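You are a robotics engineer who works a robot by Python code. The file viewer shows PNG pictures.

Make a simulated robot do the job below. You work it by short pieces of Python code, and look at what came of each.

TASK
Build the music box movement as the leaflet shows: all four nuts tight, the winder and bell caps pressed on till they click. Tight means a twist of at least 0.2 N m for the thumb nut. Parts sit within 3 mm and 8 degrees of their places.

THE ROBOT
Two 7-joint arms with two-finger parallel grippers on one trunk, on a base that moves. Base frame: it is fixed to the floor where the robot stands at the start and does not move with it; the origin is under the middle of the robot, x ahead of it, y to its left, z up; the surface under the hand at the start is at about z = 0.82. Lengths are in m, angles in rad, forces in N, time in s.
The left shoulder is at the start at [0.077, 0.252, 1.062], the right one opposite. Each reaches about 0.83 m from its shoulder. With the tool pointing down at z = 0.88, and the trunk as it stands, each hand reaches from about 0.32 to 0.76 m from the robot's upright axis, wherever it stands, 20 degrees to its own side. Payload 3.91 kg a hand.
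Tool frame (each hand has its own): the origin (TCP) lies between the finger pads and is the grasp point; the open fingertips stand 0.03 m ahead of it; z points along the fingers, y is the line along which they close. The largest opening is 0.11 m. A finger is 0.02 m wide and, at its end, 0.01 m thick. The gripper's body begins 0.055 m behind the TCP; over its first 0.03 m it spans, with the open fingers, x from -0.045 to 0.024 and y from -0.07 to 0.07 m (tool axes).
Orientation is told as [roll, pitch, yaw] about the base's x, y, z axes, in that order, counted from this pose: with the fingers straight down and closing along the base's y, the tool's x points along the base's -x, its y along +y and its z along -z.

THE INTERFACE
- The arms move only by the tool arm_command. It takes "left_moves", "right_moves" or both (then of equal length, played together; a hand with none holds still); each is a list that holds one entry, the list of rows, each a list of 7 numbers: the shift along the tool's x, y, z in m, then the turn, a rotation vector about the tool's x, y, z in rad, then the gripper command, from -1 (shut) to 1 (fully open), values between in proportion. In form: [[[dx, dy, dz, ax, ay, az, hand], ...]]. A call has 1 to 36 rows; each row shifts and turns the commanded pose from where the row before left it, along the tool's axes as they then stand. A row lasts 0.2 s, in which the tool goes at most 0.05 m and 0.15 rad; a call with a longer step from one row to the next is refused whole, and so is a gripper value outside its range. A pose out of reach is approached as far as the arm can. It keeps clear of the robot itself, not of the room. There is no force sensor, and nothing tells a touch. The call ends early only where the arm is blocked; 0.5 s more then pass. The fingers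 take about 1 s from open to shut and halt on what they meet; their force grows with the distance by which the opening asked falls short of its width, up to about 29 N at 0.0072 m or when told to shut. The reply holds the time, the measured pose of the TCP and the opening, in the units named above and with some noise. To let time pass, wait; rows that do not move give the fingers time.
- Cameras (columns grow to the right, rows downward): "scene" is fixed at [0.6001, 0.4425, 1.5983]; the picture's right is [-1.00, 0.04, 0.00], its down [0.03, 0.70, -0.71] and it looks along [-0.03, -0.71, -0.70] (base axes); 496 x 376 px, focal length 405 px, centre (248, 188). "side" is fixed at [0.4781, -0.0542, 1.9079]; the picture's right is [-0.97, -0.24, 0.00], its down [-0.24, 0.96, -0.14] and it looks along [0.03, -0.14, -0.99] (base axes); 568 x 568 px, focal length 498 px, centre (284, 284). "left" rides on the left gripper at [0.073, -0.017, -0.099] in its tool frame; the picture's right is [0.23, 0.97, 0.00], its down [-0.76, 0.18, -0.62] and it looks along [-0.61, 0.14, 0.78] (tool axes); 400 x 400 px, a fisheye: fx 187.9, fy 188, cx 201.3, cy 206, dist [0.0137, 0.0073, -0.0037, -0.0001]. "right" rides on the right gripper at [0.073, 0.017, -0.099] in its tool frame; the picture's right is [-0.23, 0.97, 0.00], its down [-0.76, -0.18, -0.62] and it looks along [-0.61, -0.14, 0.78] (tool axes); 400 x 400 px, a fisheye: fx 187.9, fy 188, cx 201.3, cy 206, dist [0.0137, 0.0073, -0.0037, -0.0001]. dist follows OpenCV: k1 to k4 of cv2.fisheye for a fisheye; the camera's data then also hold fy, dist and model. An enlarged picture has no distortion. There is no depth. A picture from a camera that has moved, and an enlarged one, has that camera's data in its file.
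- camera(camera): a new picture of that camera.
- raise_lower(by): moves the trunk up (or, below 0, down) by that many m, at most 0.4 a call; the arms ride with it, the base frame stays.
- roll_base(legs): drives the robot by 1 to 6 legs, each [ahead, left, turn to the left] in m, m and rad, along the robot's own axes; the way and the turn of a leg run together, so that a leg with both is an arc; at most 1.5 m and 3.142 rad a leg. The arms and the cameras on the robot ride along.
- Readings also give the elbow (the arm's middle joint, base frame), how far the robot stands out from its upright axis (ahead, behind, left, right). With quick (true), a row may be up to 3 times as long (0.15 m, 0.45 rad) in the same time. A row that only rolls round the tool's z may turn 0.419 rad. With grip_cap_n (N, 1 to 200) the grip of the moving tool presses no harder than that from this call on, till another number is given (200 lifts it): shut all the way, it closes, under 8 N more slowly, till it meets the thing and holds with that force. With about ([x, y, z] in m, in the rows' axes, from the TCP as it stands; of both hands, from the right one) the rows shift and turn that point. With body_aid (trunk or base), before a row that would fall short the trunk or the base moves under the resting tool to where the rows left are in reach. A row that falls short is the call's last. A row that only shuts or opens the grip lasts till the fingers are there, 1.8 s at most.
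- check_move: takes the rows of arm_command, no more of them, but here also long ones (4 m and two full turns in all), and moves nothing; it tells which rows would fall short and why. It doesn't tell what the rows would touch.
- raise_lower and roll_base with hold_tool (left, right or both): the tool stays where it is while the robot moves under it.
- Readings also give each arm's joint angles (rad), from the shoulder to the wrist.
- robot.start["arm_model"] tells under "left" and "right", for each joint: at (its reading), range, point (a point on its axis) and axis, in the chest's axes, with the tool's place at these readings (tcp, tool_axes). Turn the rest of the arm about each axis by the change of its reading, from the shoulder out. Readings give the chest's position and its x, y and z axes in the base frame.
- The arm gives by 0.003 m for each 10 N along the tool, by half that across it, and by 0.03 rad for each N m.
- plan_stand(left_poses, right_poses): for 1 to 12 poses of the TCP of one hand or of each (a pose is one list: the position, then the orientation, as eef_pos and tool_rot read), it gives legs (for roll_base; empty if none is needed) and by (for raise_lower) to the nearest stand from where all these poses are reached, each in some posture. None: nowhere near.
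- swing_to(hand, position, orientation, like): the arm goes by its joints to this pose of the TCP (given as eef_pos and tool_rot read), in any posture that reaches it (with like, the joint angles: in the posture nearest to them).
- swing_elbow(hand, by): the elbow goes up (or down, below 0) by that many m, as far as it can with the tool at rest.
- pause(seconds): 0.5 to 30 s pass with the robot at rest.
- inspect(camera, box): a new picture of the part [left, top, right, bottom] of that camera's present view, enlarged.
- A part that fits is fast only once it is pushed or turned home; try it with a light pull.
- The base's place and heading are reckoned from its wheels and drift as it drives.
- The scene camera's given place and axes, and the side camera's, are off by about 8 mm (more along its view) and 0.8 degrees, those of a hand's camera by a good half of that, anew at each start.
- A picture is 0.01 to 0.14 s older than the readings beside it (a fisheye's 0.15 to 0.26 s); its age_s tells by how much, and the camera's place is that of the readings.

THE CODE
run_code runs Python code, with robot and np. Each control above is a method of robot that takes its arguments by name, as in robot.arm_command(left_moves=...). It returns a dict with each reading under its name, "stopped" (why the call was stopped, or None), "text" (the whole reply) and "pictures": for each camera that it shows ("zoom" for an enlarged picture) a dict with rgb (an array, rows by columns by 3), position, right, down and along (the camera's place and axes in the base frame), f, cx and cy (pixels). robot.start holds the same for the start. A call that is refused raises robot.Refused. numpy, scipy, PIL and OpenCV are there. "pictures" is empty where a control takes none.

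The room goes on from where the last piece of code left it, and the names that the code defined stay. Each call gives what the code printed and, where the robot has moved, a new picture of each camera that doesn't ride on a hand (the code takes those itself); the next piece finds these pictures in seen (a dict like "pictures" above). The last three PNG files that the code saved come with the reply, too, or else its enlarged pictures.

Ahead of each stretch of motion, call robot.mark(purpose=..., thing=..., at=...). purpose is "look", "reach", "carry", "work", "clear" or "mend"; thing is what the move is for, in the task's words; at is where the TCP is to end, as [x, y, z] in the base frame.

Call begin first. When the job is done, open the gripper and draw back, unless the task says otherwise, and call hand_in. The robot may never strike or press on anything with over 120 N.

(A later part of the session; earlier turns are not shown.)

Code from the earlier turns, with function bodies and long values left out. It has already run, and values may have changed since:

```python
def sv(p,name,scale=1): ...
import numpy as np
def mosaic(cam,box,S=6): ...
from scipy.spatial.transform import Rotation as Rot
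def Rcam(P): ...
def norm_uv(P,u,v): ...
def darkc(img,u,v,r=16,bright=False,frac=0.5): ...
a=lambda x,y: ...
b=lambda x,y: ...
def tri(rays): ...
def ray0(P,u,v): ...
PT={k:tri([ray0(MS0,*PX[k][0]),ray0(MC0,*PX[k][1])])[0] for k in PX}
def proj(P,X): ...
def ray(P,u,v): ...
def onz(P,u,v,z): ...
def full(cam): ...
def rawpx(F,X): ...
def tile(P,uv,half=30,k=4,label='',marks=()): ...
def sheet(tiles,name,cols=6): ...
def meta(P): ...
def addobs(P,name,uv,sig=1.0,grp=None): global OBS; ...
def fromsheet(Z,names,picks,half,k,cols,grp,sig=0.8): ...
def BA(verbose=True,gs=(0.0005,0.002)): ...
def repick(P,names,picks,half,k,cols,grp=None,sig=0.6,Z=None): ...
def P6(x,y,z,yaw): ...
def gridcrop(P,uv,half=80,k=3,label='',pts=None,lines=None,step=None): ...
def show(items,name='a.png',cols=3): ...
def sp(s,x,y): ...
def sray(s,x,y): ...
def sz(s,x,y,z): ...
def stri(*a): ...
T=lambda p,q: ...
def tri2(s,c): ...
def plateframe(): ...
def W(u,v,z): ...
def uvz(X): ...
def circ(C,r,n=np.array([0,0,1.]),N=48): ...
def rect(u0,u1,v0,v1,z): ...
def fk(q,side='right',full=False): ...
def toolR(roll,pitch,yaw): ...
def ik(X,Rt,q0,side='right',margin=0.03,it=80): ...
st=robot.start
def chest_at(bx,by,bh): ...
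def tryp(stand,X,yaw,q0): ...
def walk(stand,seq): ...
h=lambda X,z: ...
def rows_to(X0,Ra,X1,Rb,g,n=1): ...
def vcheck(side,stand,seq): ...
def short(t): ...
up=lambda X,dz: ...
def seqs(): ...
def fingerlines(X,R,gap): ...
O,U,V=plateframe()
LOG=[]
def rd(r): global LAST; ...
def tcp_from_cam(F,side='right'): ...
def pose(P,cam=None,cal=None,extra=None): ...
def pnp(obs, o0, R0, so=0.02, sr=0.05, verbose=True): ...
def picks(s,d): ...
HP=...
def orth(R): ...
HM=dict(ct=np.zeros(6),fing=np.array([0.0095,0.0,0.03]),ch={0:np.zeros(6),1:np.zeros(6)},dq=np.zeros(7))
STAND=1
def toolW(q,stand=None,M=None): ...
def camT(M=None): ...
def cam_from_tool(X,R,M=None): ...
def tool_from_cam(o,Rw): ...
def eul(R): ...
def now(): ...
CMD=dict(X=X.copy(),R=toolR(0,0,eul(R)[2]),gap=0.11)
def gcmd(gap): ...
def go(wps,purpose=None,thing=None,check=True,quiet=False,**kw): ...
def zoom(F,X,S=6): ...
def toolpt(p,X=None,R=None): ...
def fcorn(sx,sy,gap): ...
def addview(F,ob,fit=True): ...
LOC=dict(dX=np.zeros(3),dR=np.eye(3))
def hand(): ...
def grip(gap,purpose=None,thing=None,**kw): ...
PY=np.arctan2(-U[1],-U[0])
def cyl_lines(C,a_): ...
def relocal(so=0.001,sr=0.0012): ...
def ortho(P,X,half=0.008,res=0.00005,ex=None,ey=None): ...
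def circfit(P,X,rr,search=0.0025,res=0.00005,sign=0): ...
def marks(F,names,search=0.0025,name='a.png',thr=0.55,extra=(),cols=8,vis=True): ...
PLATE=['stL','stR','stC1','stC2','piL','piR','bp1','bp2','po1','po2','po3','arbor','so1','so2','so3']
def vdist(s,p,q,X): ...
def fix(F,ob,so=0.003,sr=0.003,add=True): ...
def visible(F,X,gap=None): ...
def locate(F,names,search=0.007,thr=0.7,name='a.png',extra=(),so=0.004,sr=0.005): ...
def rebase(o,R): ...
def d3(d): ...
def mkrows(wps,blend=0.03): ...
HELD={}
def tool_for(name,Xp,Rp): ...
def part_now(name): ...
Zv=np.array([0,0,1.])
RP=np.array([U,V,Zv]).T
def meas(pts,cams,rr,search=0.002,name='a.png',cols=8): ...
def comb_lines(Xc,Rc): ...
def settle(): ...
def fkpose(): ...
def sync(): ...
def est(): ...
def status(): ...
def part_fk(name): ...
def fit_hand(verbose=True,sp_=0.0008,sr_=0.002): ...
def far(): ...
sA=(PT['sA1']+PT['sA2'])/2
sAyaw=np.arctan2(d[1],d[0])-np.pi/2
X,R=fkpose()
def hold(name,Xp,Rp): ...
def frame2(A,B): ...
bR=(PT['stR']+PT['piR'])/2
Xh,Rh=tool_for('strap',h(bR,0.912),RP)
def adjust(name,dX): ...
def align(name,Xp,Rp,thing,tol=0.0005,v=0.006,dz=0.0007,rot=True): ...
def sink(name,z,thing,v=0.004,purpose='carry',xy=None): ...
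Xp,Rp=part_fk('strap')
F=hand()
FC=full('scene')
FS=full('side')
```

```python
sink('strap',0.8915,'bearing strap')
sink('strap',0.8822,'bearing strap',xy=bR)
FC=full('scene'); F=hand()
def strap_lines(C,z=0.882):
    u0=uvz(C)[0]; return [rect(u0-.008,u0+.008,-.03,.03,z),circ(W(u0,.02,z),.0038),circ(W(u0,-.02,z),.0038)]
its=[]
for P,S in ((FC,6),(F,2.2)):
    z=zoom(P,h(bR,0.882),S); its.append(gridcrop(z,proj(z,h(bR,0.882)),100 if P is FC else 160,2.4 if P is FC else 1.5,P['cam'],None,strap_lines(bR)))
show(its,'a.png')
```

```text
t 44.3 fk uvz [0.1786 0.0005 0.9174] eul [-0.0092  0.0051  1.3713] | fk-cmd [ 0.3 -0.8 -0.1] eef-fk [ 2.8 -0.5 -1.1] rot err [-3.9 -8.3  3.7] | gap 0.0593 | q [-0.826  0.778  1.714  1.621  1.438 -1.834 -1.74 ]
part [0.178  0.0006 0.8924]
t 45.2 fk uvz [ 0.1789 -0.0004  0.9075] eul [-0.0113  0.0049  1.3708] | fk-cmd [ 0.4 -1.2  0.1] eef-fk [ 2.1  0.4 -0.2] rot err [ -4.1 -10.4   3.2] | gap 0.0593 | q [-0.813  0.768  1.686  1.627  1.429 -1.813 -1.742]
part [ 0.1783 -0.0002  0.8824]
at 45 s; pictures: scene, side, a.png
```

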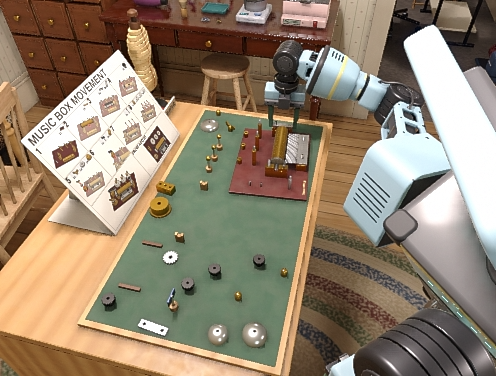

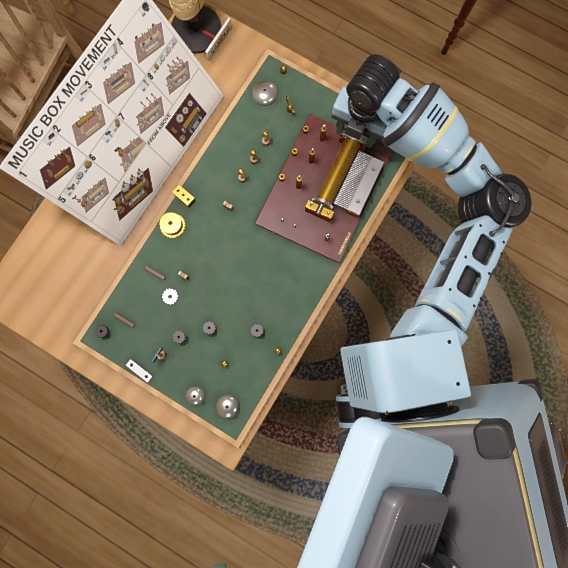

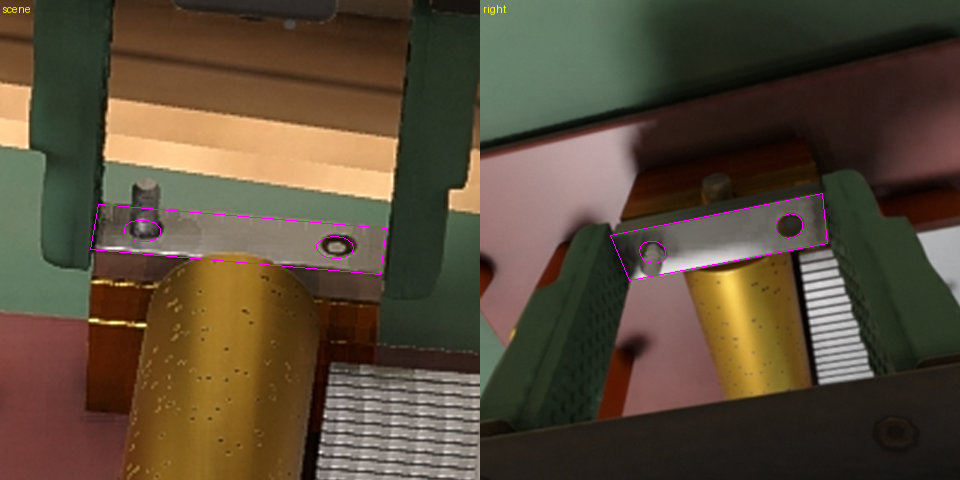

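```python
grip(0.074,'clear','bearing strap')
sB=(PT['sB1']+PT['sB2'])/2; d=PT['sB2']-PT['sB1']; sByaw=np.arctan2(d[1],d[0])-np.pi/2
sync()
go([dict(X=h(CMD['X'],0.968),b=0.025),dict(X=h(sB,0.968),yaw=sByaw,gap=0.078,b=0.04),dict(X=h(sB,0.885),v=0.03)],'reach','bearing strap',quiet=True); settle()
F=hand(); sv(F,'b.png',2)
ob=locate(F,['sB1','sB2','n1','n2','n3','ratchet','bellS'],so=0.002,sr=0.003)
```

```text
t 45.8 fk uvz [ 0.1793 -0.0006  0.9079] eul [-0.0005  0.0079  1.3697] | fk-cmd [ 0.8 -1.3  0.5] eef-fk [ 1.7  0.7 -0.6] rot err [-4.9  0.8  2. ] | gap 0.0736 | q [-0.819  0.773  1.686  1.623  1.428 -1.819 -1.74 ]
t 51.2 fk uvz [-0.4723  0.1979  0.8858] eul [ 0.0028 -0.0067  1.1714] | fk-cmd [-0.2  0.3  0.8] eef-fk [ 2.5  3.  -0.3] rot err [ 7.3 -0.   2.7] | gap 0.0777 | q [-0.899  2.325  1.438  1.461  1.648 -1.527 -0.131]
{'sB1': (-0.05, 0.05, 1.0), 'sB2': (0.1, 0.05, 0.96), 'n1': (0.1, -0.15, 1.0), 'n2': (0.05, 0.05, 0.99), 'bellS': (-0.65, -0.5, 0.69)}
pnp shift [-0.0001  0.0001  0.     -0.     -0.0007 -0.0006] res px [0.7 0.3 0.2 0.1]
FIX [0.7731 0.0539 0.8862] uvz [-0.4737  0.1982  0.8862] eul [ 0.0007 -0.0066  1.1701] true-cmd mm(u,v,z) [-1.64  0.56  1.17] rot read [-0.006, -0.001, 1.168]
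at 51 s; pictures: scene, side, b.png, a.png
```

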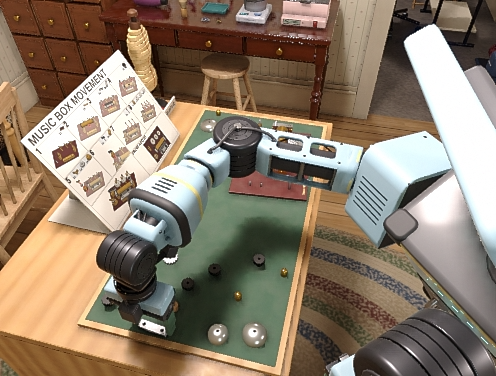

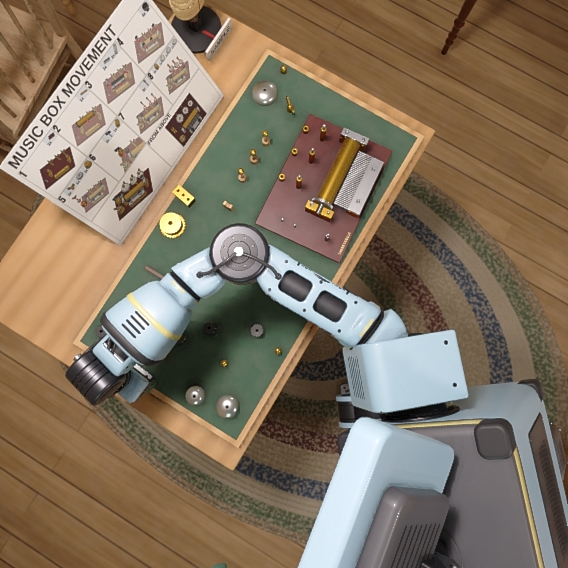

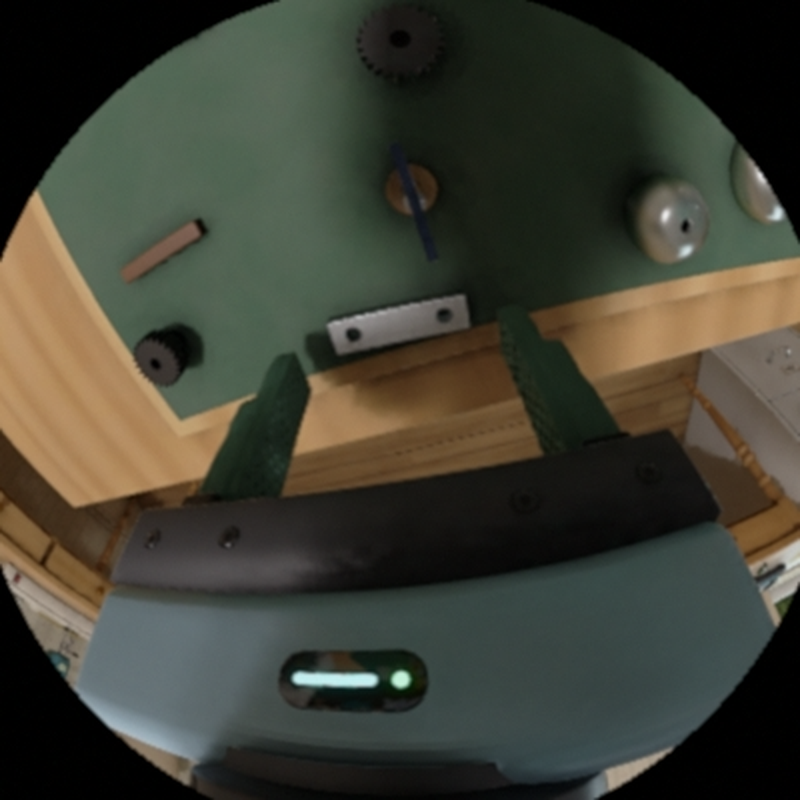

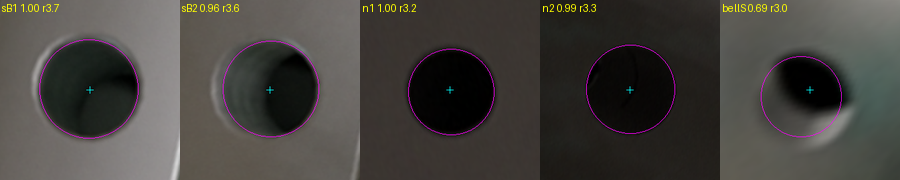

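```python
go([dict(X=h(sB,0.872),yaw=sByaw,v=0.012),dict(X=h(sB,0.8613),v=0.008)],'reach','bearing strap')
grip(0.0,grip_cap_n=18)
F=hand(); ob=marks(F,['sB1','sB2'],search=0.002)
assert abs(LAST['right_finger_gap']-0.0593)<0.002
hold('strap',*frame2(PT['sB2'],PT['sB1'])); print(HELD['strap'])
bL=(PT['stL']+PT['piL'])/2
Xh,Rh=tool_for('strap',h(bL,0.914),RP); print(uvz(Xh),eul(Rh))
sync()
go([dict(X=h(CMD['X'],0.875),v=0.015,b=0),dict(X=h(CMD['X'],0.968),b=0.025),dict(X=h(Xh,0.968),R=Rh,b=0.025),dict(X=Xh,v=0.025)],'carry','bearing strap',quiet=True); settle()
F=hand(); sv(F,'b.png',2)
ob=locate(F,PLATE,so=0.0015,sr=0.003)
Xp,Rp=part_fk('strap'); print(uvz(Xp))
FC=full('scene');FS=full('side')
m=meas(dict(h1=Xp+Rp[:,1]*0.02,h2=Xp-Rp[:,1]*0.02),[F,FC,FS],(0.0034,0.0042),search=0.003,name='c.png')
```

```text
t 52.1 fk uvz [-0.4731  0.1977  0.8583] eul [-0.0012  0.0012  1.1711] | fk-cmd [-1.   0.1 -3. ] eef-fk [-0.  -0.2  4.1] rot err [-1.6 -0.7  2.4] | gap 0.0778 | q [-0.89   2.335  1.339  1.461  1.663 -1.443 -0.131]
t 53.0 fk uvz [-0.4726  0.198   0.8583] eul [-0.0012  0.0011  1.1701] | fk-cmd [-0.5  0.4 -3. ] eef-fk [-0.5 -0.2  4. ] rot err [-1.5 -0.6  1.4] | gap 0.0598 | q [-0.89   2.334  1.339  1.461  1.663 -1.443 -0.131]
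{'sB1': (0.75, -0.5, 0.97), 'sB2': (1.0, 0.15, 0.8)}
(array([0.0006, 0.0003, 0.0214]), array([[ 1.    ,  0.0014,  0.0011],
       [ 0.0014, -1.    , -0.0012],
       [ 0.0011,  0.0012, -1.    ]]))
[-0.0006  0.0003  0.9354] [-0.0012  0.0011  1.367 ]
t 57.5 fk uvz [-0.0006 -0.0018  0.9354] eul [-0.0034  0.0011  1.3636] | fk-cmd [ 0.  -2.   0.1] eef-fk [-0.3 -2.5  2.5] rot err [-0.4 -2.2 -3.4] | gap 0.0597 | q [-0.824  0.813  1.728  2.175  1.621 -1.883 -1.119]
{'stL': (0.1, 1.5, 0.37), 'stC1': (0.15, 0.1, 0.39), 'piL': (-0.05, -0.1, 0.89), 'bp2': (-0.2, 0.05, 0.97), 'po1': (0.15, 0.0, 0.99), 'po2': (-0.05, 0.05, 0.95), 'so1': (0.15, -0.1, 0.93), 'so2': (-0.3, -0.2, 0.79), 'so3': (-0.6, -0.4, 0.66)}
pnp shift [-0.0001  0.0003 -0.      0.0016 -0.0013 -0.001 ] res px [0.6 0.3 0.4 0.4 0.7 0.6]
FIX [ 0.4805 -0.3696  0.9386] uvz [ 0.0005 -0.002   0.9386] eul [-0.0067  0.006   1.3653] true-cmd mm(u,v,z) [ 1.09 -2.28  3.22] rot read [-0.01, 0.006, 1.36]
[ 0.0012 -0.0022  0.9172]
h1 right offset [ 0.3 -0.2  0. ] score 0.59
h1 scene offset [-2.6 -0.   0. ] score 0.99
h1 side offset [3.  1.9 0. ] score 0.30
h2 right offset [0.6 0.5 0. ] score 0.65
h2 scene offset [-2.6  0.1  0. ] score 0.98
h2 side offset [2.9 0.6 0. ] score 0.51
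at 58 s; pictures: scene, side, b.png, a.png, c.png
```

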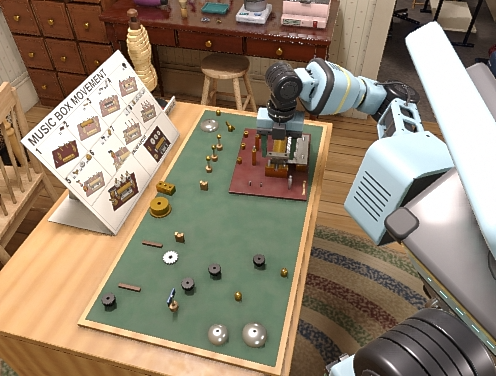

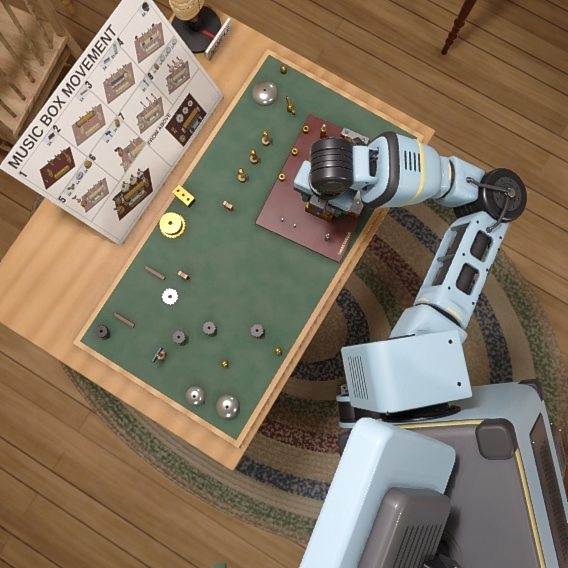

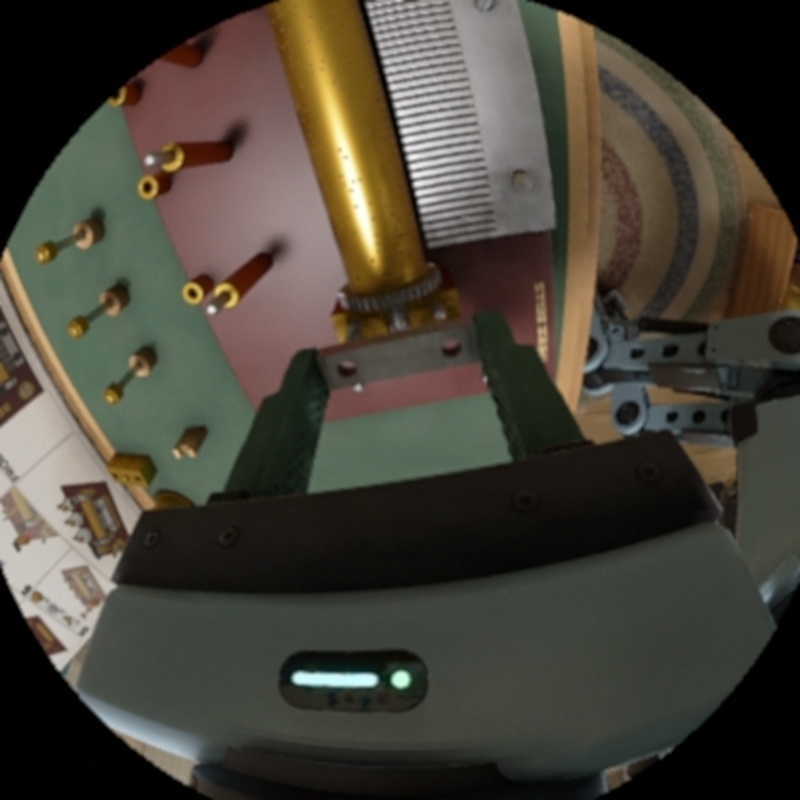

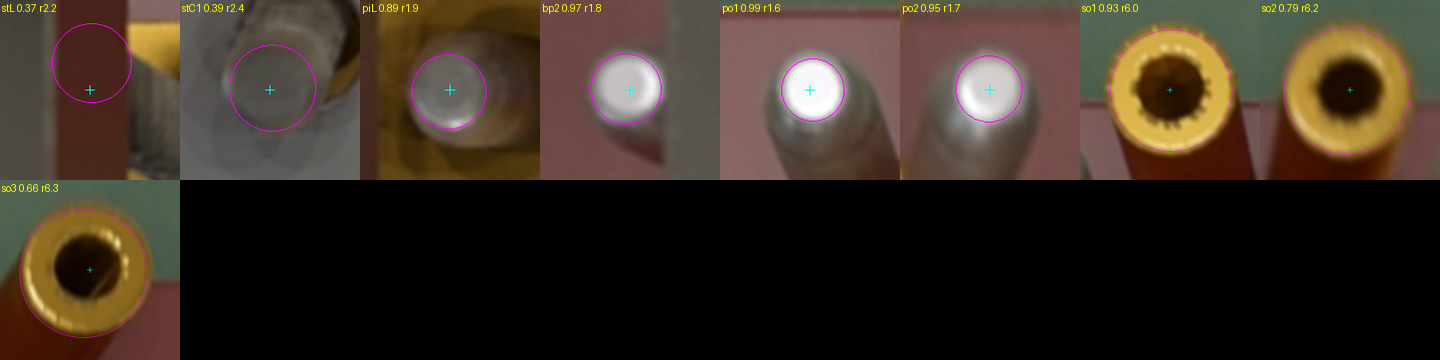

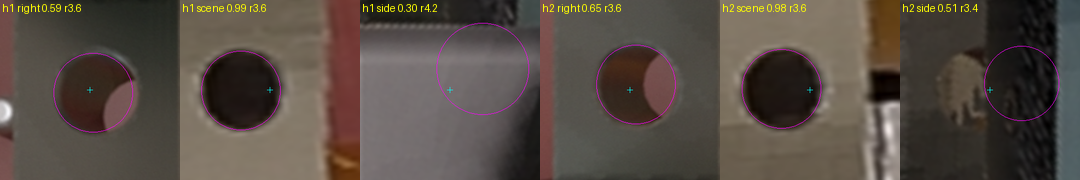

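```python
for l in LOG[-16:]: print(l['time_s'],l['trunk travel left (down, up)'],l['chest position'],np.round(l['chest axes'],4)[0],l['left_eef_pos'],l['left_tool_rot'],l['left_joint angles'][:4])
X,e=tri([ray(FC,*proj(FC,m[('h1','scene')])),ray(F,*proj(dict(F,cx=0,cy=0),Xp+Rp[:,1]*0.02+U*0.0004-V*0.0001))]) if False else (None,None)
def ray_to(P,X):
    o,_=pose(P); return o,(X-o)/np.linalg.norm(X-o)
for lab,sg,off in (('h1',1,U*0.0005-V*0.0002),('h2',-1,U*0.0006+V*0.0003)):
    X,e=tri([ray_to(FC,m[(lab,'scene')]),ray_to(F,Xp+sg*Rp[:,1]*0.02+off)]); print(lab,uvz(X),e)
sv(F,'a.png')
```

```text
40.5 [-0.327, 0.187] [0.1634, 0.1401, 1.0736] [ 0.7801  0.3293 -0.532 ] [0.4791, 0.339, 1.1206] [0.0, 0.0, 0.399] [2.428, 0.325, -1.168, 1.691]
41.3 [-0.327, 0.187] [0.1635, 0.1402, 1.0736] [ 0.7801  0.3293 -0.532 ] [0.4791, 0.339, 1.1206] [0.0, 0.0, 0.399] [2.428, 0.325, -1.168, 1.691]
41.8 [-0.327, 0.187] [0.1634, 0.1401, 1.0736] [ 0.7801  0.3293 -0.532 ] [0.4791, 0.339, 1.1206] [0.0, 0.0, 0.399] [2.428, 0.325, -1.168, 1.691]
42.0 [-0.327, 0.187] [0.1634, 0.1401, 1.0736] [ 0.7801  0.3293 -0.532 ] [0.4791, 0.339, 1.1206] [0.0, 0.0, 0.399] [2.428, 0.325, -1.168, 1.691]
42.5 [-0.327, 0.187] [0.1634, 0.1401, 1.0736] [ 0.7801  0.3293 -0.532 ] [0.4791, 0.339, 1.1206] [0.0, 0.0, 0.399] [2.428, 0.325, -1.168, 1.691]
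42.9 [-0.327, 0.187] [0.1634, 0.1401, 1.0736] [ 0.7801  0.3294 -0.532 ] [0.4791, 0.339, 1.1206] [0.0, 0.0, 0.399] [2.428, 0.325, -1.168, 1.691]
43.4 [-0.327, 0.187] [0.1634, 0.1401, 1.0736] [ 0.7801  0.3293 -0.532 ] [0.4791, 0.339, 1.1206] [0.0, 0.0, 0.399] [2.428, 0.325, -1.168, 1.691]
44.3 [-0.327, 0.187] [0.1634, 0.1401, 1.0736] [ 0.7801  0.3294 -0.532 ] [0.4791, 0.3389, 1.1206] [0.0, 0.0, 0.399] [2.428, 0.325, -1.168, 1.691]
45.2 [-0.327, 0.187] [0.1634, 0.1401, 1.0736] [ 0.7801  0.3293 -0.5319] [0.4791, 0.339, 1.1206] [0.0, 0.0, 0.399] [2.428, 0.325, -1.168, 1.691]
45.8 [-0.327, 0.187] [0.1634, 0.1402, 1.0736] [ 0.7801  0.3293 -0.5319] [0.4791, 0.339, 1.1206] [0.0, 0.0, 0.399] [2.428, 0.325, -1.168, 1.691]
50.7 [-0.327, 0.187] [0.1632, 0.1401, 1.0745] [ 0.7806  0.3295 -0.5311] [0.479, 0.339, 1.1207] [0.0, 0.0, 0.399] [2.426, 0.325, -1.168, 1.693]
51.2 [-0.327, 0.187] [0.1632, 0.1401, 1.0744] [ 0.7806  0.3295 -0.5312] [0.479, 0.339, 1.1206] [0.0, 0.0, 0.399] [2.426, 0.325, -1.168, 1.693]
52.1 [-0.327, 0.187] [0.1624, 0.1397, 1.0774] [ 0.7815  0.3299 -0.5296] [0.4789, 0.3389, 1.1205] [0.0, 0.0, 0.399] [2.421, 0.326, -1.171, 1.696]
53.0 [-0.327, 0.187] [0.1626, 0.1397, 1.0773] [ 0.7814  0.3298 -0.5298] [0.4791, 0.339, 1.1206] [0.0, 0.0, 0.399] [2.423, 0.326, -1.169, 1.696]
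57.0 [-0.327, 0.187] [0.1621, 0.1394, 1.0782] [ 0.7821  0.3302 -0.5285] [0.4791, 0.3391, 1.1205] [0.0, 0.0, 0.399] [2.417, 0.326, -1.171, 1.698]
57.5 [-0.327, 0.187] [0.1621, 0.1394, 1.0782] [ 0.7821  0.3302 -0.5285] [0.4791, 0.339, 1.1206] [0.0, 0.0, 0.399] [2.417, 0.326, -1.171, 1.698]
h1 [0.0007 0.0181 0.9156] 0.00011841221424797582
h2 [ 0.0007 -0.0219  0.9153] 5.1859163621057424e-05
at 58 s; pictures: a.png
```

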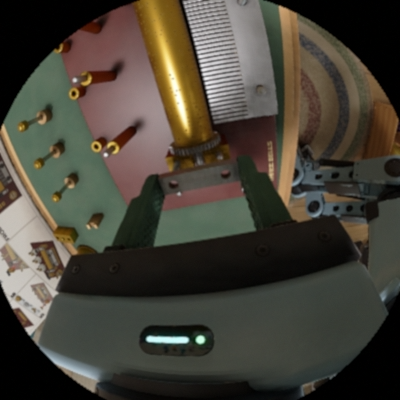

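```python
def chest_of(l): return np.array(l['chest position']),orth(np.array(l['chest axes']).T)
for l in LOG[::4]:
    cp_,cr_=chest_of(l); x,R=fk(np.array(l['right_joint angles'])); print(l['time_s'],np.round((cp_+cr_@x-np.array(l['right_eef_pos']))*1000,1),np.round(Rot.from_matrix(cr_@orth(R)@toolR(*l['right_tool_rot']).T).as_rotvec()*1000,1))
ALL=[st]+LOG
for hp in HP:
    c=[l for l in ALL if np.allclose(l['right_joint angles'],hp['q'])]; l=c[0] if hp['stand']==0 else c[-1]; hp['rd']=l; print(len(c),l['time_s'],len(hp['ob']))
```

```text
1.9 [-0.2 -0.2  1.8] [ 0.2  1.3 -0.9]
10.0 [-0.  -0.9  0.6] [-2.1  0.5 -0.5]
13.0 [2.1 0.9 1.2] [ 1.5 -0.   1.4]
20.0 [ 0.1 -0.1 -2. ] [-1.5 -0.1 -1.5]
26.5 [ 1.4  1.3 -0.3] [-0.6 -0.6  1.5]
29.1 [ 1.4  1.2 -1.1] [-0.1 -0.   1.4]
34.4 [ 0.3  0.1 -1.5] [ 0.8  0.8 -0.6]
40.5 [ 0.5 -1.6 -1.5] [-2.1  0.1 -0.5]
42.5 [ 0.7 -0.2 -1. ] [-1.   0.8 -0.3]
45.2 [ 0.5  0.5 -1.4] [ 0.1 -0.9 -0. ]
52.1 [-0.1  0.2 -0.7] [ 1.3 -0.5  2.6]
2 0.0 22
1 25.0 4
3 30.3 10
1 51.2 4
1 57.5 6
at 58 s; pictures: none, as the robot has not moved
```

```python
seen_=set()
for l in LOG:
    key=tuple(np.round(l['chest axes'],4).ravel()[[2,5]])+tuple(l['left_joint angles'])
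    if key in seen_: continue
    seen_.add(key); cp_,cr_=chest_of(l); xl,Rl=fk(np.array(l['left_joint angles']),'left')
    print(l['time_s'],cp_,np.round(Rot.from_matrix(cr_).as_euler('xyz'),4),'left fk',cp_+cr_@xl,'left z in chest-rot',np.round((cr_@xl),4),l['trunk travel left (down, up)'][0])
```

```text
1.9 [0.1627 0.1406 1.0738] [-0.0006  0.5633  0.3989] left fk [0.4781 0.3394 1.121 ] left z in chest-rot [0.3154 0.1988 0.0472] -0.325
4.3 [0.1626 0.1404 1.0739] [-0.0003  0.5629  0.3993] left fk [0.4779 0.3392 1.1213] left z in chest-rot [0.3153 0.1988 0.0474] -0.325
5.4 [0.1621 0.1392 1.0721] [0.0002 0.5629 0.3995] left fk [0.4774 0.338  1.1195] left z in chest-rot [0.3153 0.1988 0.0474] -0.325
6.1 [0.1621 0.1394 1.0721] [-0.      0.5629  0.3994] left fk [0.4774 0.3382 1.1194] left z in chest-rot [0.3153 0.1988 0.0473] -0.325
10.0 [0.1645 0.14   1.0713] [0.0004 0.5652 0.3997] left fk [0.4796 0.3384 1.121 ] left z in chest-rot [0.3151 0.1984 0.0497] -0.325
11.1 [0.1644 0.1399 1.0713] [0.0004 0.5651 0.3996] left fk [0.4795 0.3383 1.121 ] left z in chest-rot [0.3151 0.1984 0.0497] -0.325
12.0 [0.1644 0.1399 1.0713] [0.0005 0.5651 0.3996] left fk [0.4795 0.3383 1.121 ] left z in chest-rot [0.3151 0.1984 0.0497] -0.325
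12.4 [0.1641 0.1399 1.0713] [0.0002 0.5649 0.3994] left fk [0.4792 0.3383 1.1211] left z in chest-rot [0.3151 0.1984 0.0498] -0.325
13.0 [0.1644 0.1402 1.0713] [0.     0.5651 0.3996] left fk [0.4794 0.3387 1.121 ] left z in chest-rot [0.315  0.1985 0.0497] -0.325
17.1 [0.1629 0.1396 1.0746] [0.0001 0.5611 0.3995] left fk [0.4783 0.3384 1.1205] left z in chest-rot [0.3154 0.1988 0.0459] -0.325
18.4 [0.1629 0.1397 1.0746] [-0.      0.5612  0.3995] left fk [0.4783 0.3385 1.1205] left z in chest-rot [0.3154 0.1988 0.0459] -0.325
24.5 [0.1634 0.14   1.0741] [0.0002 0.5604 0.3996] left fk [0.4791 0.3393 1.1198] left z in chest-rot [0.3157 0.1993 0.0457] -0.325
25.0 [0.1634 0.14   1.0741] [0.0001 0.5604 0.3995] left fk [0.4787 0.3391 1.1196] left z in chest-rot [0.3153 0.1991 0.0455] -0.325
26.0 [0.1634 0.14   1.0741] [0.0002 0.5605 0.3996] left fk [0.4787 0.3391 1.1196] left z in chest-rot [0.3153 0.1991 0.0455] -0.325
27.0 [0.1634 0.1399 1.0741] [0.0002 0.5604 0.3996] left fk [0.4787 0.339  1.1196] left z in chest-rot [0.3153 0.1991 0.0455] -0.325
28.6 [0.1634 0.14   1.0741] [0.0002 0.5605 0.3995] left fk [0.4787 0.3391 1.1196] left z in chest-rot [0.3153 0.1991 0.0455] -0.325
29.8 [0.1634 0.1401 1.0741] [0.     0.5605 0.3994] left fk [0.4787 0.3392 1.1196] left z in chest-rot [0.3153 0.1991 0.0455] -0.325
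30.3 [0.1633 0.1402 1.0741] [-0.0001  0.5604  0.3994] left fk [0.4786 0.3393 1.1196] left z in chest-rot [0.3153 0.1991 0.0455] -0.325
33.9 [0.1634 0.1401 1.0738] [0.     0.5607 0.3995] left fk [0.4791 0.3394 1.1193] left z in chest-rot [0.3157 0.1993 0.0455] -0.325
35.2 [0.1634 0.1401 1.0737] [0.0001 0.5607 0.3995] left fk [0.4791 0.3394 1.1193] left z in chest-rot [0.3157 0.1993 0.0456] -0.327
40.0 [0.1634 0.1402 1.0736] [-0.      0.5609  0.3994] left fk [0.4791 0.3395 1.1191] left z in chest-rot [0.3157 0.1993 0.0455] -0.327
40.5 [0.1634 0.1401 1.0736] [-0.      0.5609  0.3994] left fk [0.4791 0.3394 1.1191] left z in chest-rot [0.3157 0.1993 0.0455] -0.327
42.9 [0.1634 0.1401 1.0736] [0.0001 0.5609 0.3995] left fk [0.4791 0.3394 1.1191] left z in chest-rot [0.3157 0.1993 0.0455] -0.327
45.2 [0.1634 0.1401 1.0736] [0.0001 0.5609 0.3995] left fk [0.4791 0.3394 1.1191] left z in chest-rot [0.3157 0.1993 0.0455] -0.327
50.7 [0.1632 0.1401 1.0745] [-0.      0.5599  0.3994] left fk [0.4791 0.3391 1.1195] left z in chest-rot [0.3159 0.199  0.045 ] -0.327
51.2 [0.1632 0.1401 1.0744] [-0.      0.56    0.3994] left fk [0.4791 0.3391 1.1194] left z in chest-rot [0.3159 0.199  0.045 ] -0.327
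52.1 [0.1624 0.1397 1.0774] [-0.      0.5581  0.3994] left fk [0.4786 0.3389 1.1202] left z in chest-rot [0.3162 0.1992 0.0428] -0.327
53.0 [0.1626 0.1397 1.0773] [-0.      0.5584  0.3994] left fk [0.4786 0.3387 1.1213] left z in chest-rot [0.316 0.199 0.044] -0.327
57.0 [0.1621 0.1394 1.0782] [-0.      0.5568  0.3995] left fk [0.4784 0.3384 1.1199] left z in chest-rot [0.3163 0.199  0.0417] -0.327
at 58 s; pictures: none, as the robot has not moved
```

```python
strap_true=(W(0.0007,-0.0019,0.9155),part_fk('strap')[1]); oF,RF=F['o'],F['R']
HM['ch']={0:np.zeros(6),1:np.zeros(6)}
def toolW(l,stand=None,M=None):
    M=M or HM; stand=STAND if stand is None else stand
    x,R=fk(np.array(l['right_joint angles'])+M['dq']); c=M['ch'][stand]; cp_,cr_=chest_of(l); Rc=Rot.from_rotvec(c[3:]).as_matrix()@cr_
    return cp_+c[:3]+Rc@x,Rc@orth(R)
def now(): return toolW(LAST)
for hp in HP: hp['q']=hp['rd']
def fix(F,ob,so=0.003,sr=0.003,add=True):
    ob=list(ob.values()) if isinstance(ob,dict) else ob
    if not ob: print('no landmarks'); sync(); return
    o,R=pnp(ob,F['o'],F['R'],so=so,sr=sr,verbose=False)
    if add and len(ob)>=4: HP.append(dict(stand=STAND,q=LOG[-1],ob=ob,o=o,R=R))
    old=fkpose()[0]; rebase(o,R); F['o'],F['R']=o,R
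    print('FIX n=%d'%len(ob),'uvz',uvz(CMD['X']),'eul',eul(CMD['R']),'true-fk',d3(CMD['X']-old),'LOC',d3(LOC['dX']))
_old=fkpose
fkpose=lambda:(CMD['X'],CMD['R'])
E=fit_hand()
fkpose=_old
rebase(oF,RF); print('LOC',d3(LOC['dX']),uvz(CMD['X']))
hold('strap',*strap_true); print(HELD['strap'][0])
align('strap',h(bL,0.9040),RP,'bearing strap')
Xp,Rp=part_fk('strap'); F=hand(); FC=full('scene')
m=meas(dict(h1=Xp+Rp[:,1]*0.02,h2=Xp-Rp[:,1]*0.02),[FC],(0.0034,0.0042),search=0.002,name='c.png'); print(uvz(Xp),uvz(bL),Rp[:,1]@U)
ob=marks(F,['po1','po2','so1','so2','piL','bp2'])
```

```text
cost 18.0 ct [-0.0035  0.0002  0.002  -0.0033  0.0032 -0.0004] fing [0.0098 0.0007 0.0299] dq [-0.0005  0.0017  0.0011 -0.0018  0.0018  0.0018 -0.0021]
ch {0: array([ 0.0022, -0.0026, -0.0017, -0.0003,  0.0003, -0.0011]), 1: array([-0.0019, -0.0035, -0.0008,  0.0015,  0.0008,  0.0009])}
E mm/mrad
 [[ 0.1 -0.1 -0.  -0.2 -0.1 -0.1]
 [-0.2  0.1  0.3 -0.1 -0.1  2.1]
 [-0.4 -0.5  0.1  0.7 -0.5 -0.3]
 [ 0.1  0.1  0.1  0.4  0.2 -1.4]
 [ 0.5  0.1 -0.6 -0.9  0.4  0.3]]
finger res [-0.3 -0.2  0.2 -0.7  0.8  0.  -0.6 -0.4  0.2  0.6 -0.1 -1.2 -0.1  1.3]
LOC [-0.3  0.6 -0.6] [ 0.0005 -0.0021  0.9386]
[0.0001 0.     0.0231]
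t 59.0 fk uvz [-0.0016  0.      0.9276] eul [-0.0002  0.006   1.3724] | fk-cmd [-1.5  0.1  0.5] eef-fk [1.2 2.1 0.2] rot err [-5.7  2.8  5.8] | gap 0.0597 | q [-0.819  0.817  1.702  2.169  1.607 -1.869 -1.129]
part err [-1.4  0.   0.5]
t 59.8 fk uvz [-0.0016  0.      0.9276] eul [-0.0002  0.0061  1.3724] | fk-cmd [-2.9  0.1  1.2] eef-fk [1.3 2.1 0.2] rot err [-5.7  2.9  5.8] | gap 0.0597 | q [-0.819  0.817  1.702  2.169  1.607 -1.869 -1.129]
part err [-1.4  0.   0.5]
t 60.8 fk uvz [ 0.0006 -0.0007  0.9267] eul [0.0005 0.0063 1.373 ] | fk-cmd [-2.  -0.6  1. ] eef-fk [1.5 0.5 0.7] rot err [-5.9  3.6  6.4] | gap 0.0597 | q [-0.819  0.812  1.7    2.166  1.604 -1.868 -1.138]
part err [ 0.8 -0.7 -0.4]
h1 scene offset [0.5 0.7 0. ] score 0.98
h2 scene offset [0.6 0.7 0. ] score 0.98
[ 0.0008 -0.0007  0.9036] [0.    0.    0.888] -0.006380042454891645
{'po1': (-2.0, -0.25, 0.99), 'po2': (-1.5, -0.05, 0.96), 'so1': (-1.9, -0.15, 0.93), 'so2': (-1.7, -0.15, 0.76), 'piL': (2.5, -0.75, 0.35), 'bp2': (-2.45, -0.55, 0.97)}
at 61 s; pictures: scene, side, c.png, a.png
```

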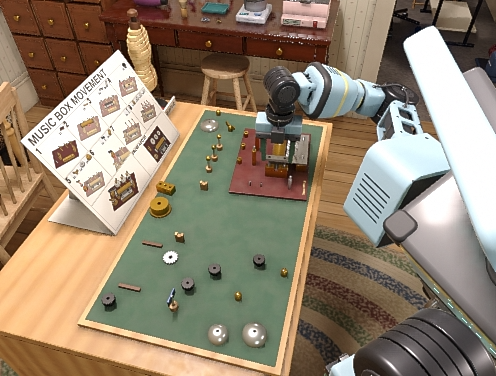

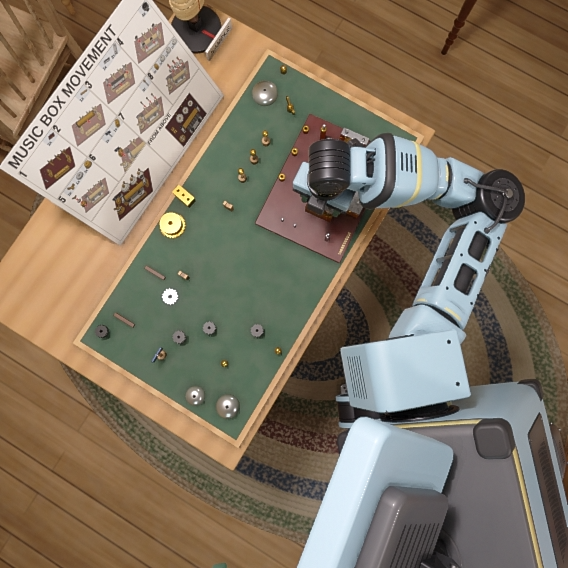

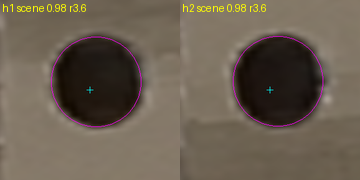

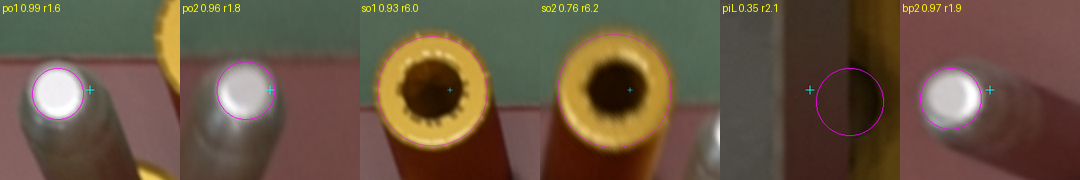

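```python
for l in LOG[-7:]: print(l['time_s'],l['chest position'],np.round(Rot.from_matrix(chest_of(l)[1]).as_euler('xyz'),4),l['right_eef_pos'],l['right_tool_rot'],l['right_joint angles'],l['left_eef_pos'])
ob=locate(F,['po1','po2','so1','so2','bp2','bp1','stC1'],so=0.002,sr=0.002)
Xp,Rp=part_fk('strap')
m=meas(dict(h1=Xp+Rp[:,1]*0.02,h2=Xp-Rp[:,1]*0.02),[F,FC],(0.0034,0.0042),search=0.002,name='c.png'); print(uvz(Xp))
```

```text
57.5 [0.1621, 0.1394, 1.0782] [0.     0.5568 0.3995] [0.4801, -0.3668, 0.9395] [-0.01, 0.006, 1.36] [-0.824, 0.813, 1.728, 2.175, 1.621, -1.883, -1.119] [0.4791, 0.339, 1.1206]
58.5 [0.1623, 0.1418, 1.0744] [-0.      0.5618  0.3994] [0.4845, -0.3668, 0.9287] [0.0, 0.008, 1.37] [-0.819, 0.819, 1.702, 2.169, 1.607, -1.869, -1.129] [0.4791, 0.3389, 1.1206]
59.0 [0.1623, 0.1418, 1.0744] [-0.      0.5618  0.3994] [0.4844, -0.3668, 0.9287] [0.0, 0.008, 1.37] [-0.819, 0.817, 1.702, 2.169, 1.607, -1.869, -1.129] [0.4791, 0.339, 1.1206]
59.3 [0.1624, 0.1418, 1.0744] [-0.      0.5619  0.3994] [0.4844, -0.3668, 0.9287] [0.0, 0.008, 1.37] [-0.819, 0.817, 1.702, 2.169, 1.607, -1.869, -1.129] [0.4791, 0.339, 1.1206]
59.8 [0.1623, 0.1418, 1.0744] [-0.      0.5619  0.3994] [0.4844, -0.3669, 0.9287] [0.0, 0.008, 1.37] [-0.819, 0.817, 1.702, 2.169, 1.607, -1.869, -1.129] [0.4791, 0.339, 1.1206]
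60.3 [0.1623, 0.1418, 1.0744] [0.0001 0.5618 0.3995] [0.4815, -0.3688, 0.9283] [0.0, 0.006, 1.37] [-0.819, 0.812, 1.7, 2.166, 1.604, -1.868, -1.14] [0.479, 0.3389, 1.1206]
60.8 [0.1623, 0.1418, 1.0744] [-0.      0.5618  0.3994] [0.4816, -0.3688, 0.9283] [0.0, 0.008, 1.37] [-0.819, 0.812, 1.7, 2.166, 1.604, -1.868, -1.138] [0.4791, 0.339, 1.1206]
{'po1': (0.0, -0.05, 0.99), 'po2': (-0.15, 0.05, 0.97), 'so1': (0.1, 0.0, 0.93), 'so2': (-0.2, -0.0, 0.77), 'bp2': (-0.1, 0.05, 0.97), 'stC1': (0.1, -0.05, 0.52)}
FIX n=5 uvz [ 0.0024 -0.      0.9259] eul [0.0003 0.0068 1.373 ] true-fk [ 1.8  0.7 -0.8] LOC [ 1.5  1.3 -1.4]
h1 right offset [ 0.  -0.1  0. ] score 0.80
h1 scene offset [-0.3  0.   0. ] score 0.98
  h1 tri [0.0024 0.02   0.9026] pred [0.0025 0.02   0.9028] err 0.06
h2 right offset [0.3 0.1 0. ] score 0.76
h2 scene offset [-0.2  0.1  0. ] score 0.99
  h2 tri [ 0.0029 -0.0199  0.9026] pred [ 0.0028 -0.02    0.9029] err 0.01
[ 0.0027 -0.      0.9028]
at 61 s; pictures: a.png, c.png
```

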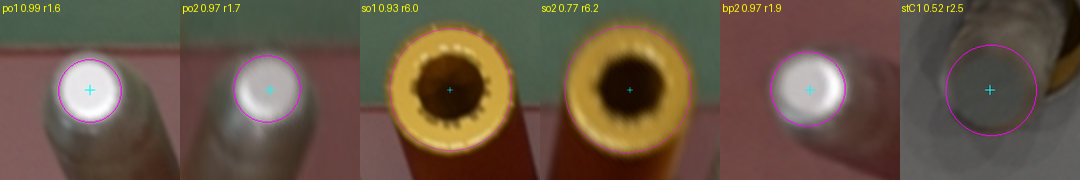

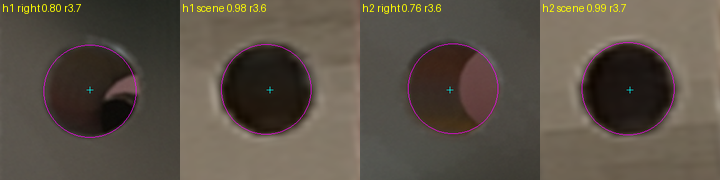

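```python
CHM={1:dict(h=0.3994,fwd=0.2046,lat=0.0655,z=1.0743,p=0.5609)}
_chest_of=chest_of
def chest_model(l,stand):
    cp_,cr_=_chest_of(l)
    if stand not in CHM: return cp_,cr_
    c=CHM[stand]; p=Rot.from_matrix(cr_).as_euler('xyz')[1]; d=p-c['p']; hv=np.array([np.cos(c['h']),np.sin(c['h']),0]); lv=np.array([-hv[1],hv[0],0])
    return hv*(c['fwd']+0.35*d)+lv*c['lat']+Zv*(c['z']-1.1*d),Rot.from_euler('xyz',[0,p,c['h']]).as_matrix()
def toolW(l,stand=None,M=None):
    M=M or HM; stand=STAND if stand is None else stand
    x,R=fk(np.array(l['right_joint angles'])+M['dq']); c=M['ch'][stand]; cp_,cr_=chest_model(l,stand); Rc=Rot.from_rotvec(c[3:]).as_matrix()@cr_
    return cp_+c[:3]+Rc@x,Rc@orth(R)
oF,RF=F['o'],F['R']; E=fit_hand(); rebase(oF,RF); print('LOC',d3(LOC['dX']))
adjust('strap',-Zv*0.0002)
def look(names,name='a.png',so=0.0015,sr=0.002,search=0.004):
    global F
    import io,contextlib
    F=hand()
    with contextlib.redirect_stdout(io.StringIO()):
        ob=marks(F,names,search=search,thr=0.8,name=None)
        if ob: F['o'],F['R']=pnp(list(ob.values()),F['o'],F['R'],so=so,sr=sr)
        ob=marks(F,names,search=0.001,thr=0.75,name=name)
    print(list(ob)); fix(F,ob,so=so,sr=sr); return ob
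e=h(bL,0.9031)-part_fk('strap')[0]
go([dict(X=CMD['X']+e,v=0.004)],'carry','bearing strap',quiet=True); settle()
look(['po1','po2','so1','so2','bp2','bp1','stC1'])
Xp,Rp=part_fk('strap'); FC=full('scene'); print(uvz(Xp))
m=meas(dict(h1=Xp+Rp[:,1]*0.02,h2=Xp-Rp[:,1]*0.02),[F,FC],(0.0034,0.0042),search=0.002,name='c.png')
```

```text
cost 19.1 ct [-0.0035  0.0002  0.002  -0.0033  0.0032 -0.0004] fing [0.0098 0.0007 0.0299] dq [-0.0005  0.0017  0.0012 -0.002   0.0018  0.0014 -0.0021]
ch {0: array([ 0.0022, -0.0026, -0.0018, -0.0001,  0.0002, -0.0011]), 1: array([-0.0016, -0.0033, -0.0016,  0.0011,  0.001 ,  0.0011])}
E mm/mrad
 [[ 0.1 -0.1 -0.  -0.1 -0.1 -0.1]
 [ 0.   0.1  0.1  0.1 -0.1  1.9]
 [-0.3 -0.3  0.1  0.8 -0.8 -0.4]
 [ 0.2  0.2  0.   0.5  0.2 -1.5]
 [ 0.5  0.  -0.6 -0.6  0.2  0.2]
 [-0.5 -0.2  0.3 -0.7  0.4  0.4]]
finger res [-0.3 -0.2  0.2 -0.7  0.8  0.  -0.6 -0.4  0.2  0.6 -0.1 -1.2 -0.1  1.3]
LOC [ 0.3 -0.4  0.4]
t 62.0 fk uvz [-0.0003  0.001   0.9263] eul [0.0014 0.0066 1.3726] | fk-cmd [-0.1  1.  -0.1] eef-fk [-0.8  0.8  0.4] rot err [ 0.4  1.  -0.4] | gap 0.0597 | q [-0.819  0.819  1.7    2.169  1.607 -1.869 -1.127]
['po1', 'po2', 'so1', 'so2', 'bp2']
FIX n=5 uvz [-0.0003  0.0007  0.9267] eul [0.001  0.006  1.3732] true-fk [ 0.  -0.3  0.4] LOC [ 0.3 -0.7  0.8]
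[-0.0001  0.0007  0.9034]
h1 right offset [-0.3  0.1  0. ] score 0.55
h1 scene offset [-0.1  0.1  0. ] score 0.98
h2 right offset [0.  0.2 0. ] score 0.77
h2 scene offset [-0.2 -0.   0. ] score 0.99
  h2 tri [-0.     -0.0193  0.9033] pred [ 0.     -0.0193  0.9034] err 0.07
at 62 s; pictures: scene, side, a.png, c.png
```

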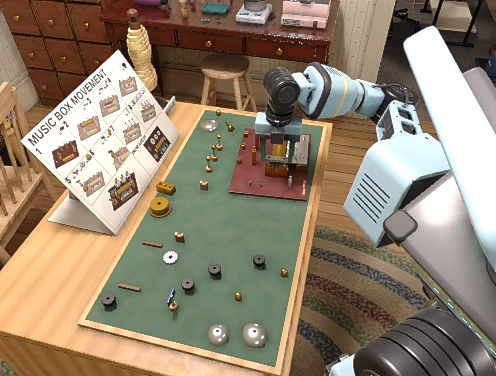

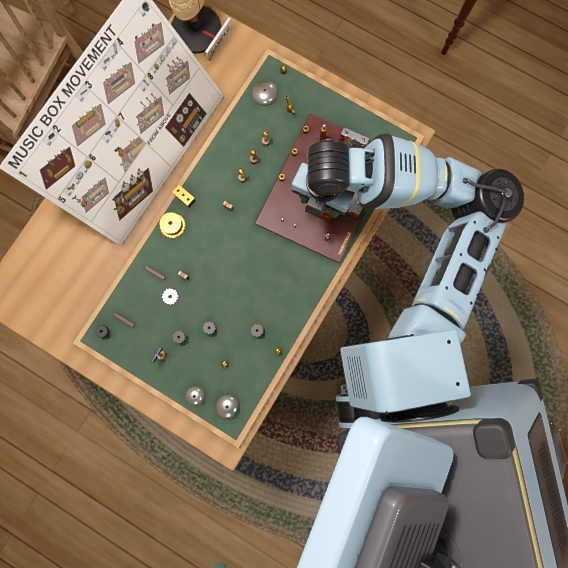

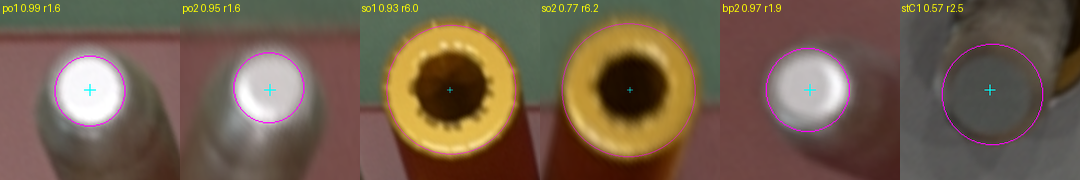

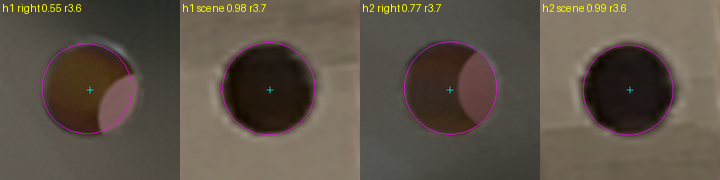

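```python
sink('strap',0.8915,'bearing strap',xy=bL)
sink('strap',0.8822,'bearing strap',xy=bL)
FC=full('scene'); F=hand(); its=[]
for P,S in ((FC,6),(F,2.2)):
    z=zoom(P,h(bL,0.882),S); its.append(gridcrop(z,proj(z,h(bL,0.882)),100 if P is FC else 160,2.4 if P is FC else 1.5,P['cam'],None,strap_lines(bL)))
show(its,'a.png')
```

```text
t 62.8 fk uvz [-0.0006  0.      0.9157] eul [-0.0014  0.0047  1.3739] | fk-cmd [-0.4 -0.1  0.9] eef-fk [ 1.   0.7 -0.6] rot err [ 0.8 -2.6  0.8] | gap 0.0597 | q [-0.813  0.806  1.663  2.178  1.585 -1.841 -1.133]
part [-0.0004  0.      0.8924]
t 63.7 fk uvz [-0.0005 -0.0002  0.9054] eul [0.0005 0.0055 1.3745] | fk-cmd [-0.7 -0.3  0.8] eef-fk [ 2.2 -0.9 -0.4] rot err [ 0.3 -0.6  1.4] | gap 0.0597 | q [-0.81   0.798  1.628  2.182  1.564 -1.817 -1.138]
part [-0.0003 -0.0002  0.882 ]
at 64 s; pictures: scene, side, a.png
```

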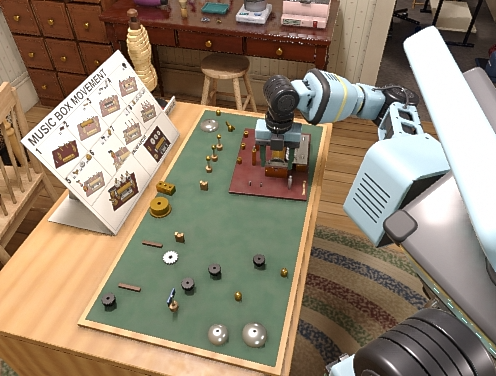

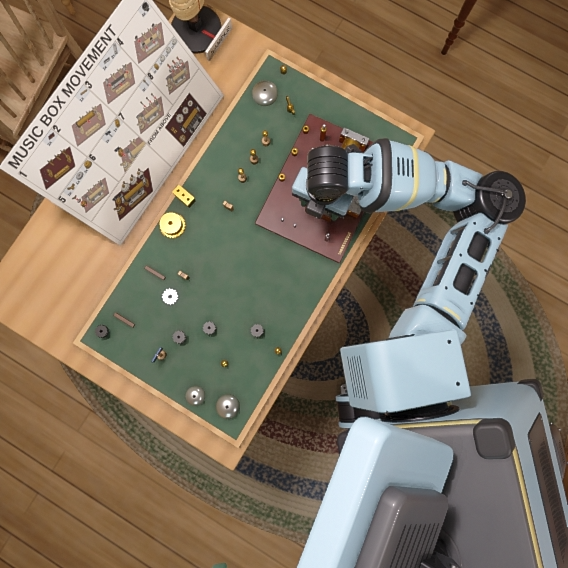

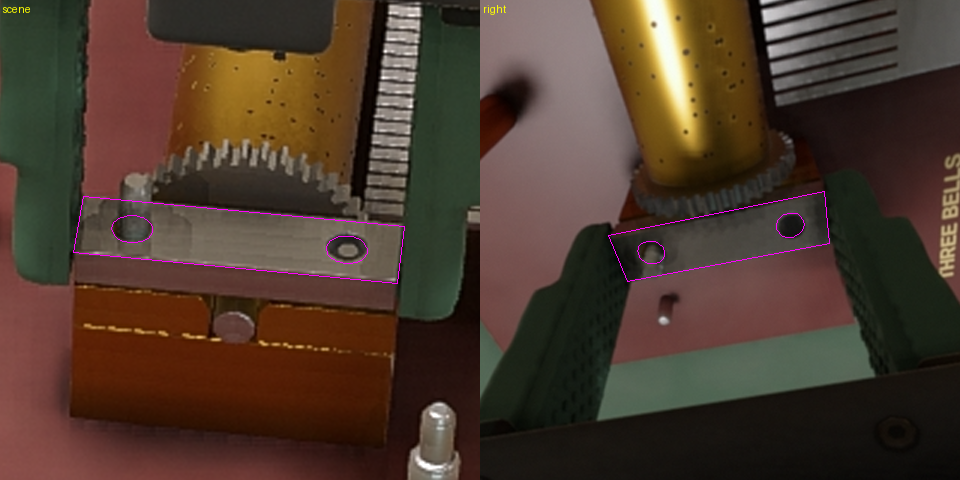

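```python
grip(0.074,'clear','bearing strap')
far()
n='n4'
go([dict(X=h(CMD['X'],0.96),b=0.025),dict(X=h(PT[n],0.96),yaw=PY,gap=0.05,b=0.035),dict(X=h(PT[n],0.90),v=0.03)],'reach','thumb nut',quiet=True); settle()
look(['n1','n2','n3','n4','ratchet','bp1','bp2','arbor','bellS','bellM'],search=0.005); sv(F,'b.png',2)
z=zoom(F,PT[n]-Zv*0.008,4); sv(z,'c.png',1.5)
```

```text
t 64.2 fk uvz [ 0.0003 -0.0003  0.9053] eul [0.0007 0.0006 1.3674] | fk-cmd [ 0.1 -0.4  0.8] eef-fk [ 1.6 -0.8 -0.4] rot err [ 5.2 -1.4 -5.8] | gap 0.0749 | q [-0.808  0.796  1.628  2.178  1.567 -1.817 -1.136]
t 67.4 fk uvz [-0.2896  0.0077  0.8983] eul [ 0.0013 -0.0026  1.3653] | fk-cmd [-1.2 -1.5 -1.7] eef-fk [ 2.2 -0.   1.2] rot err [ 2.8  0.8 -0.3] | gap 0.0505 | q [-0.976  1.607  1.655  2.45   1.66  -1.644 -0.044]
['n3', 'n4', 'ratchet']
FIX n=3 uvz [-0.2891  0.0072  0.8988] eul [ 0.0016 -0.0023  1.3639] true-fk [ 0.5 -0.5  0.5] LOC [ 0.5 -0.5  0.5]
at 67 s; pictures: scene, side, a.png, b.png, c.png
```

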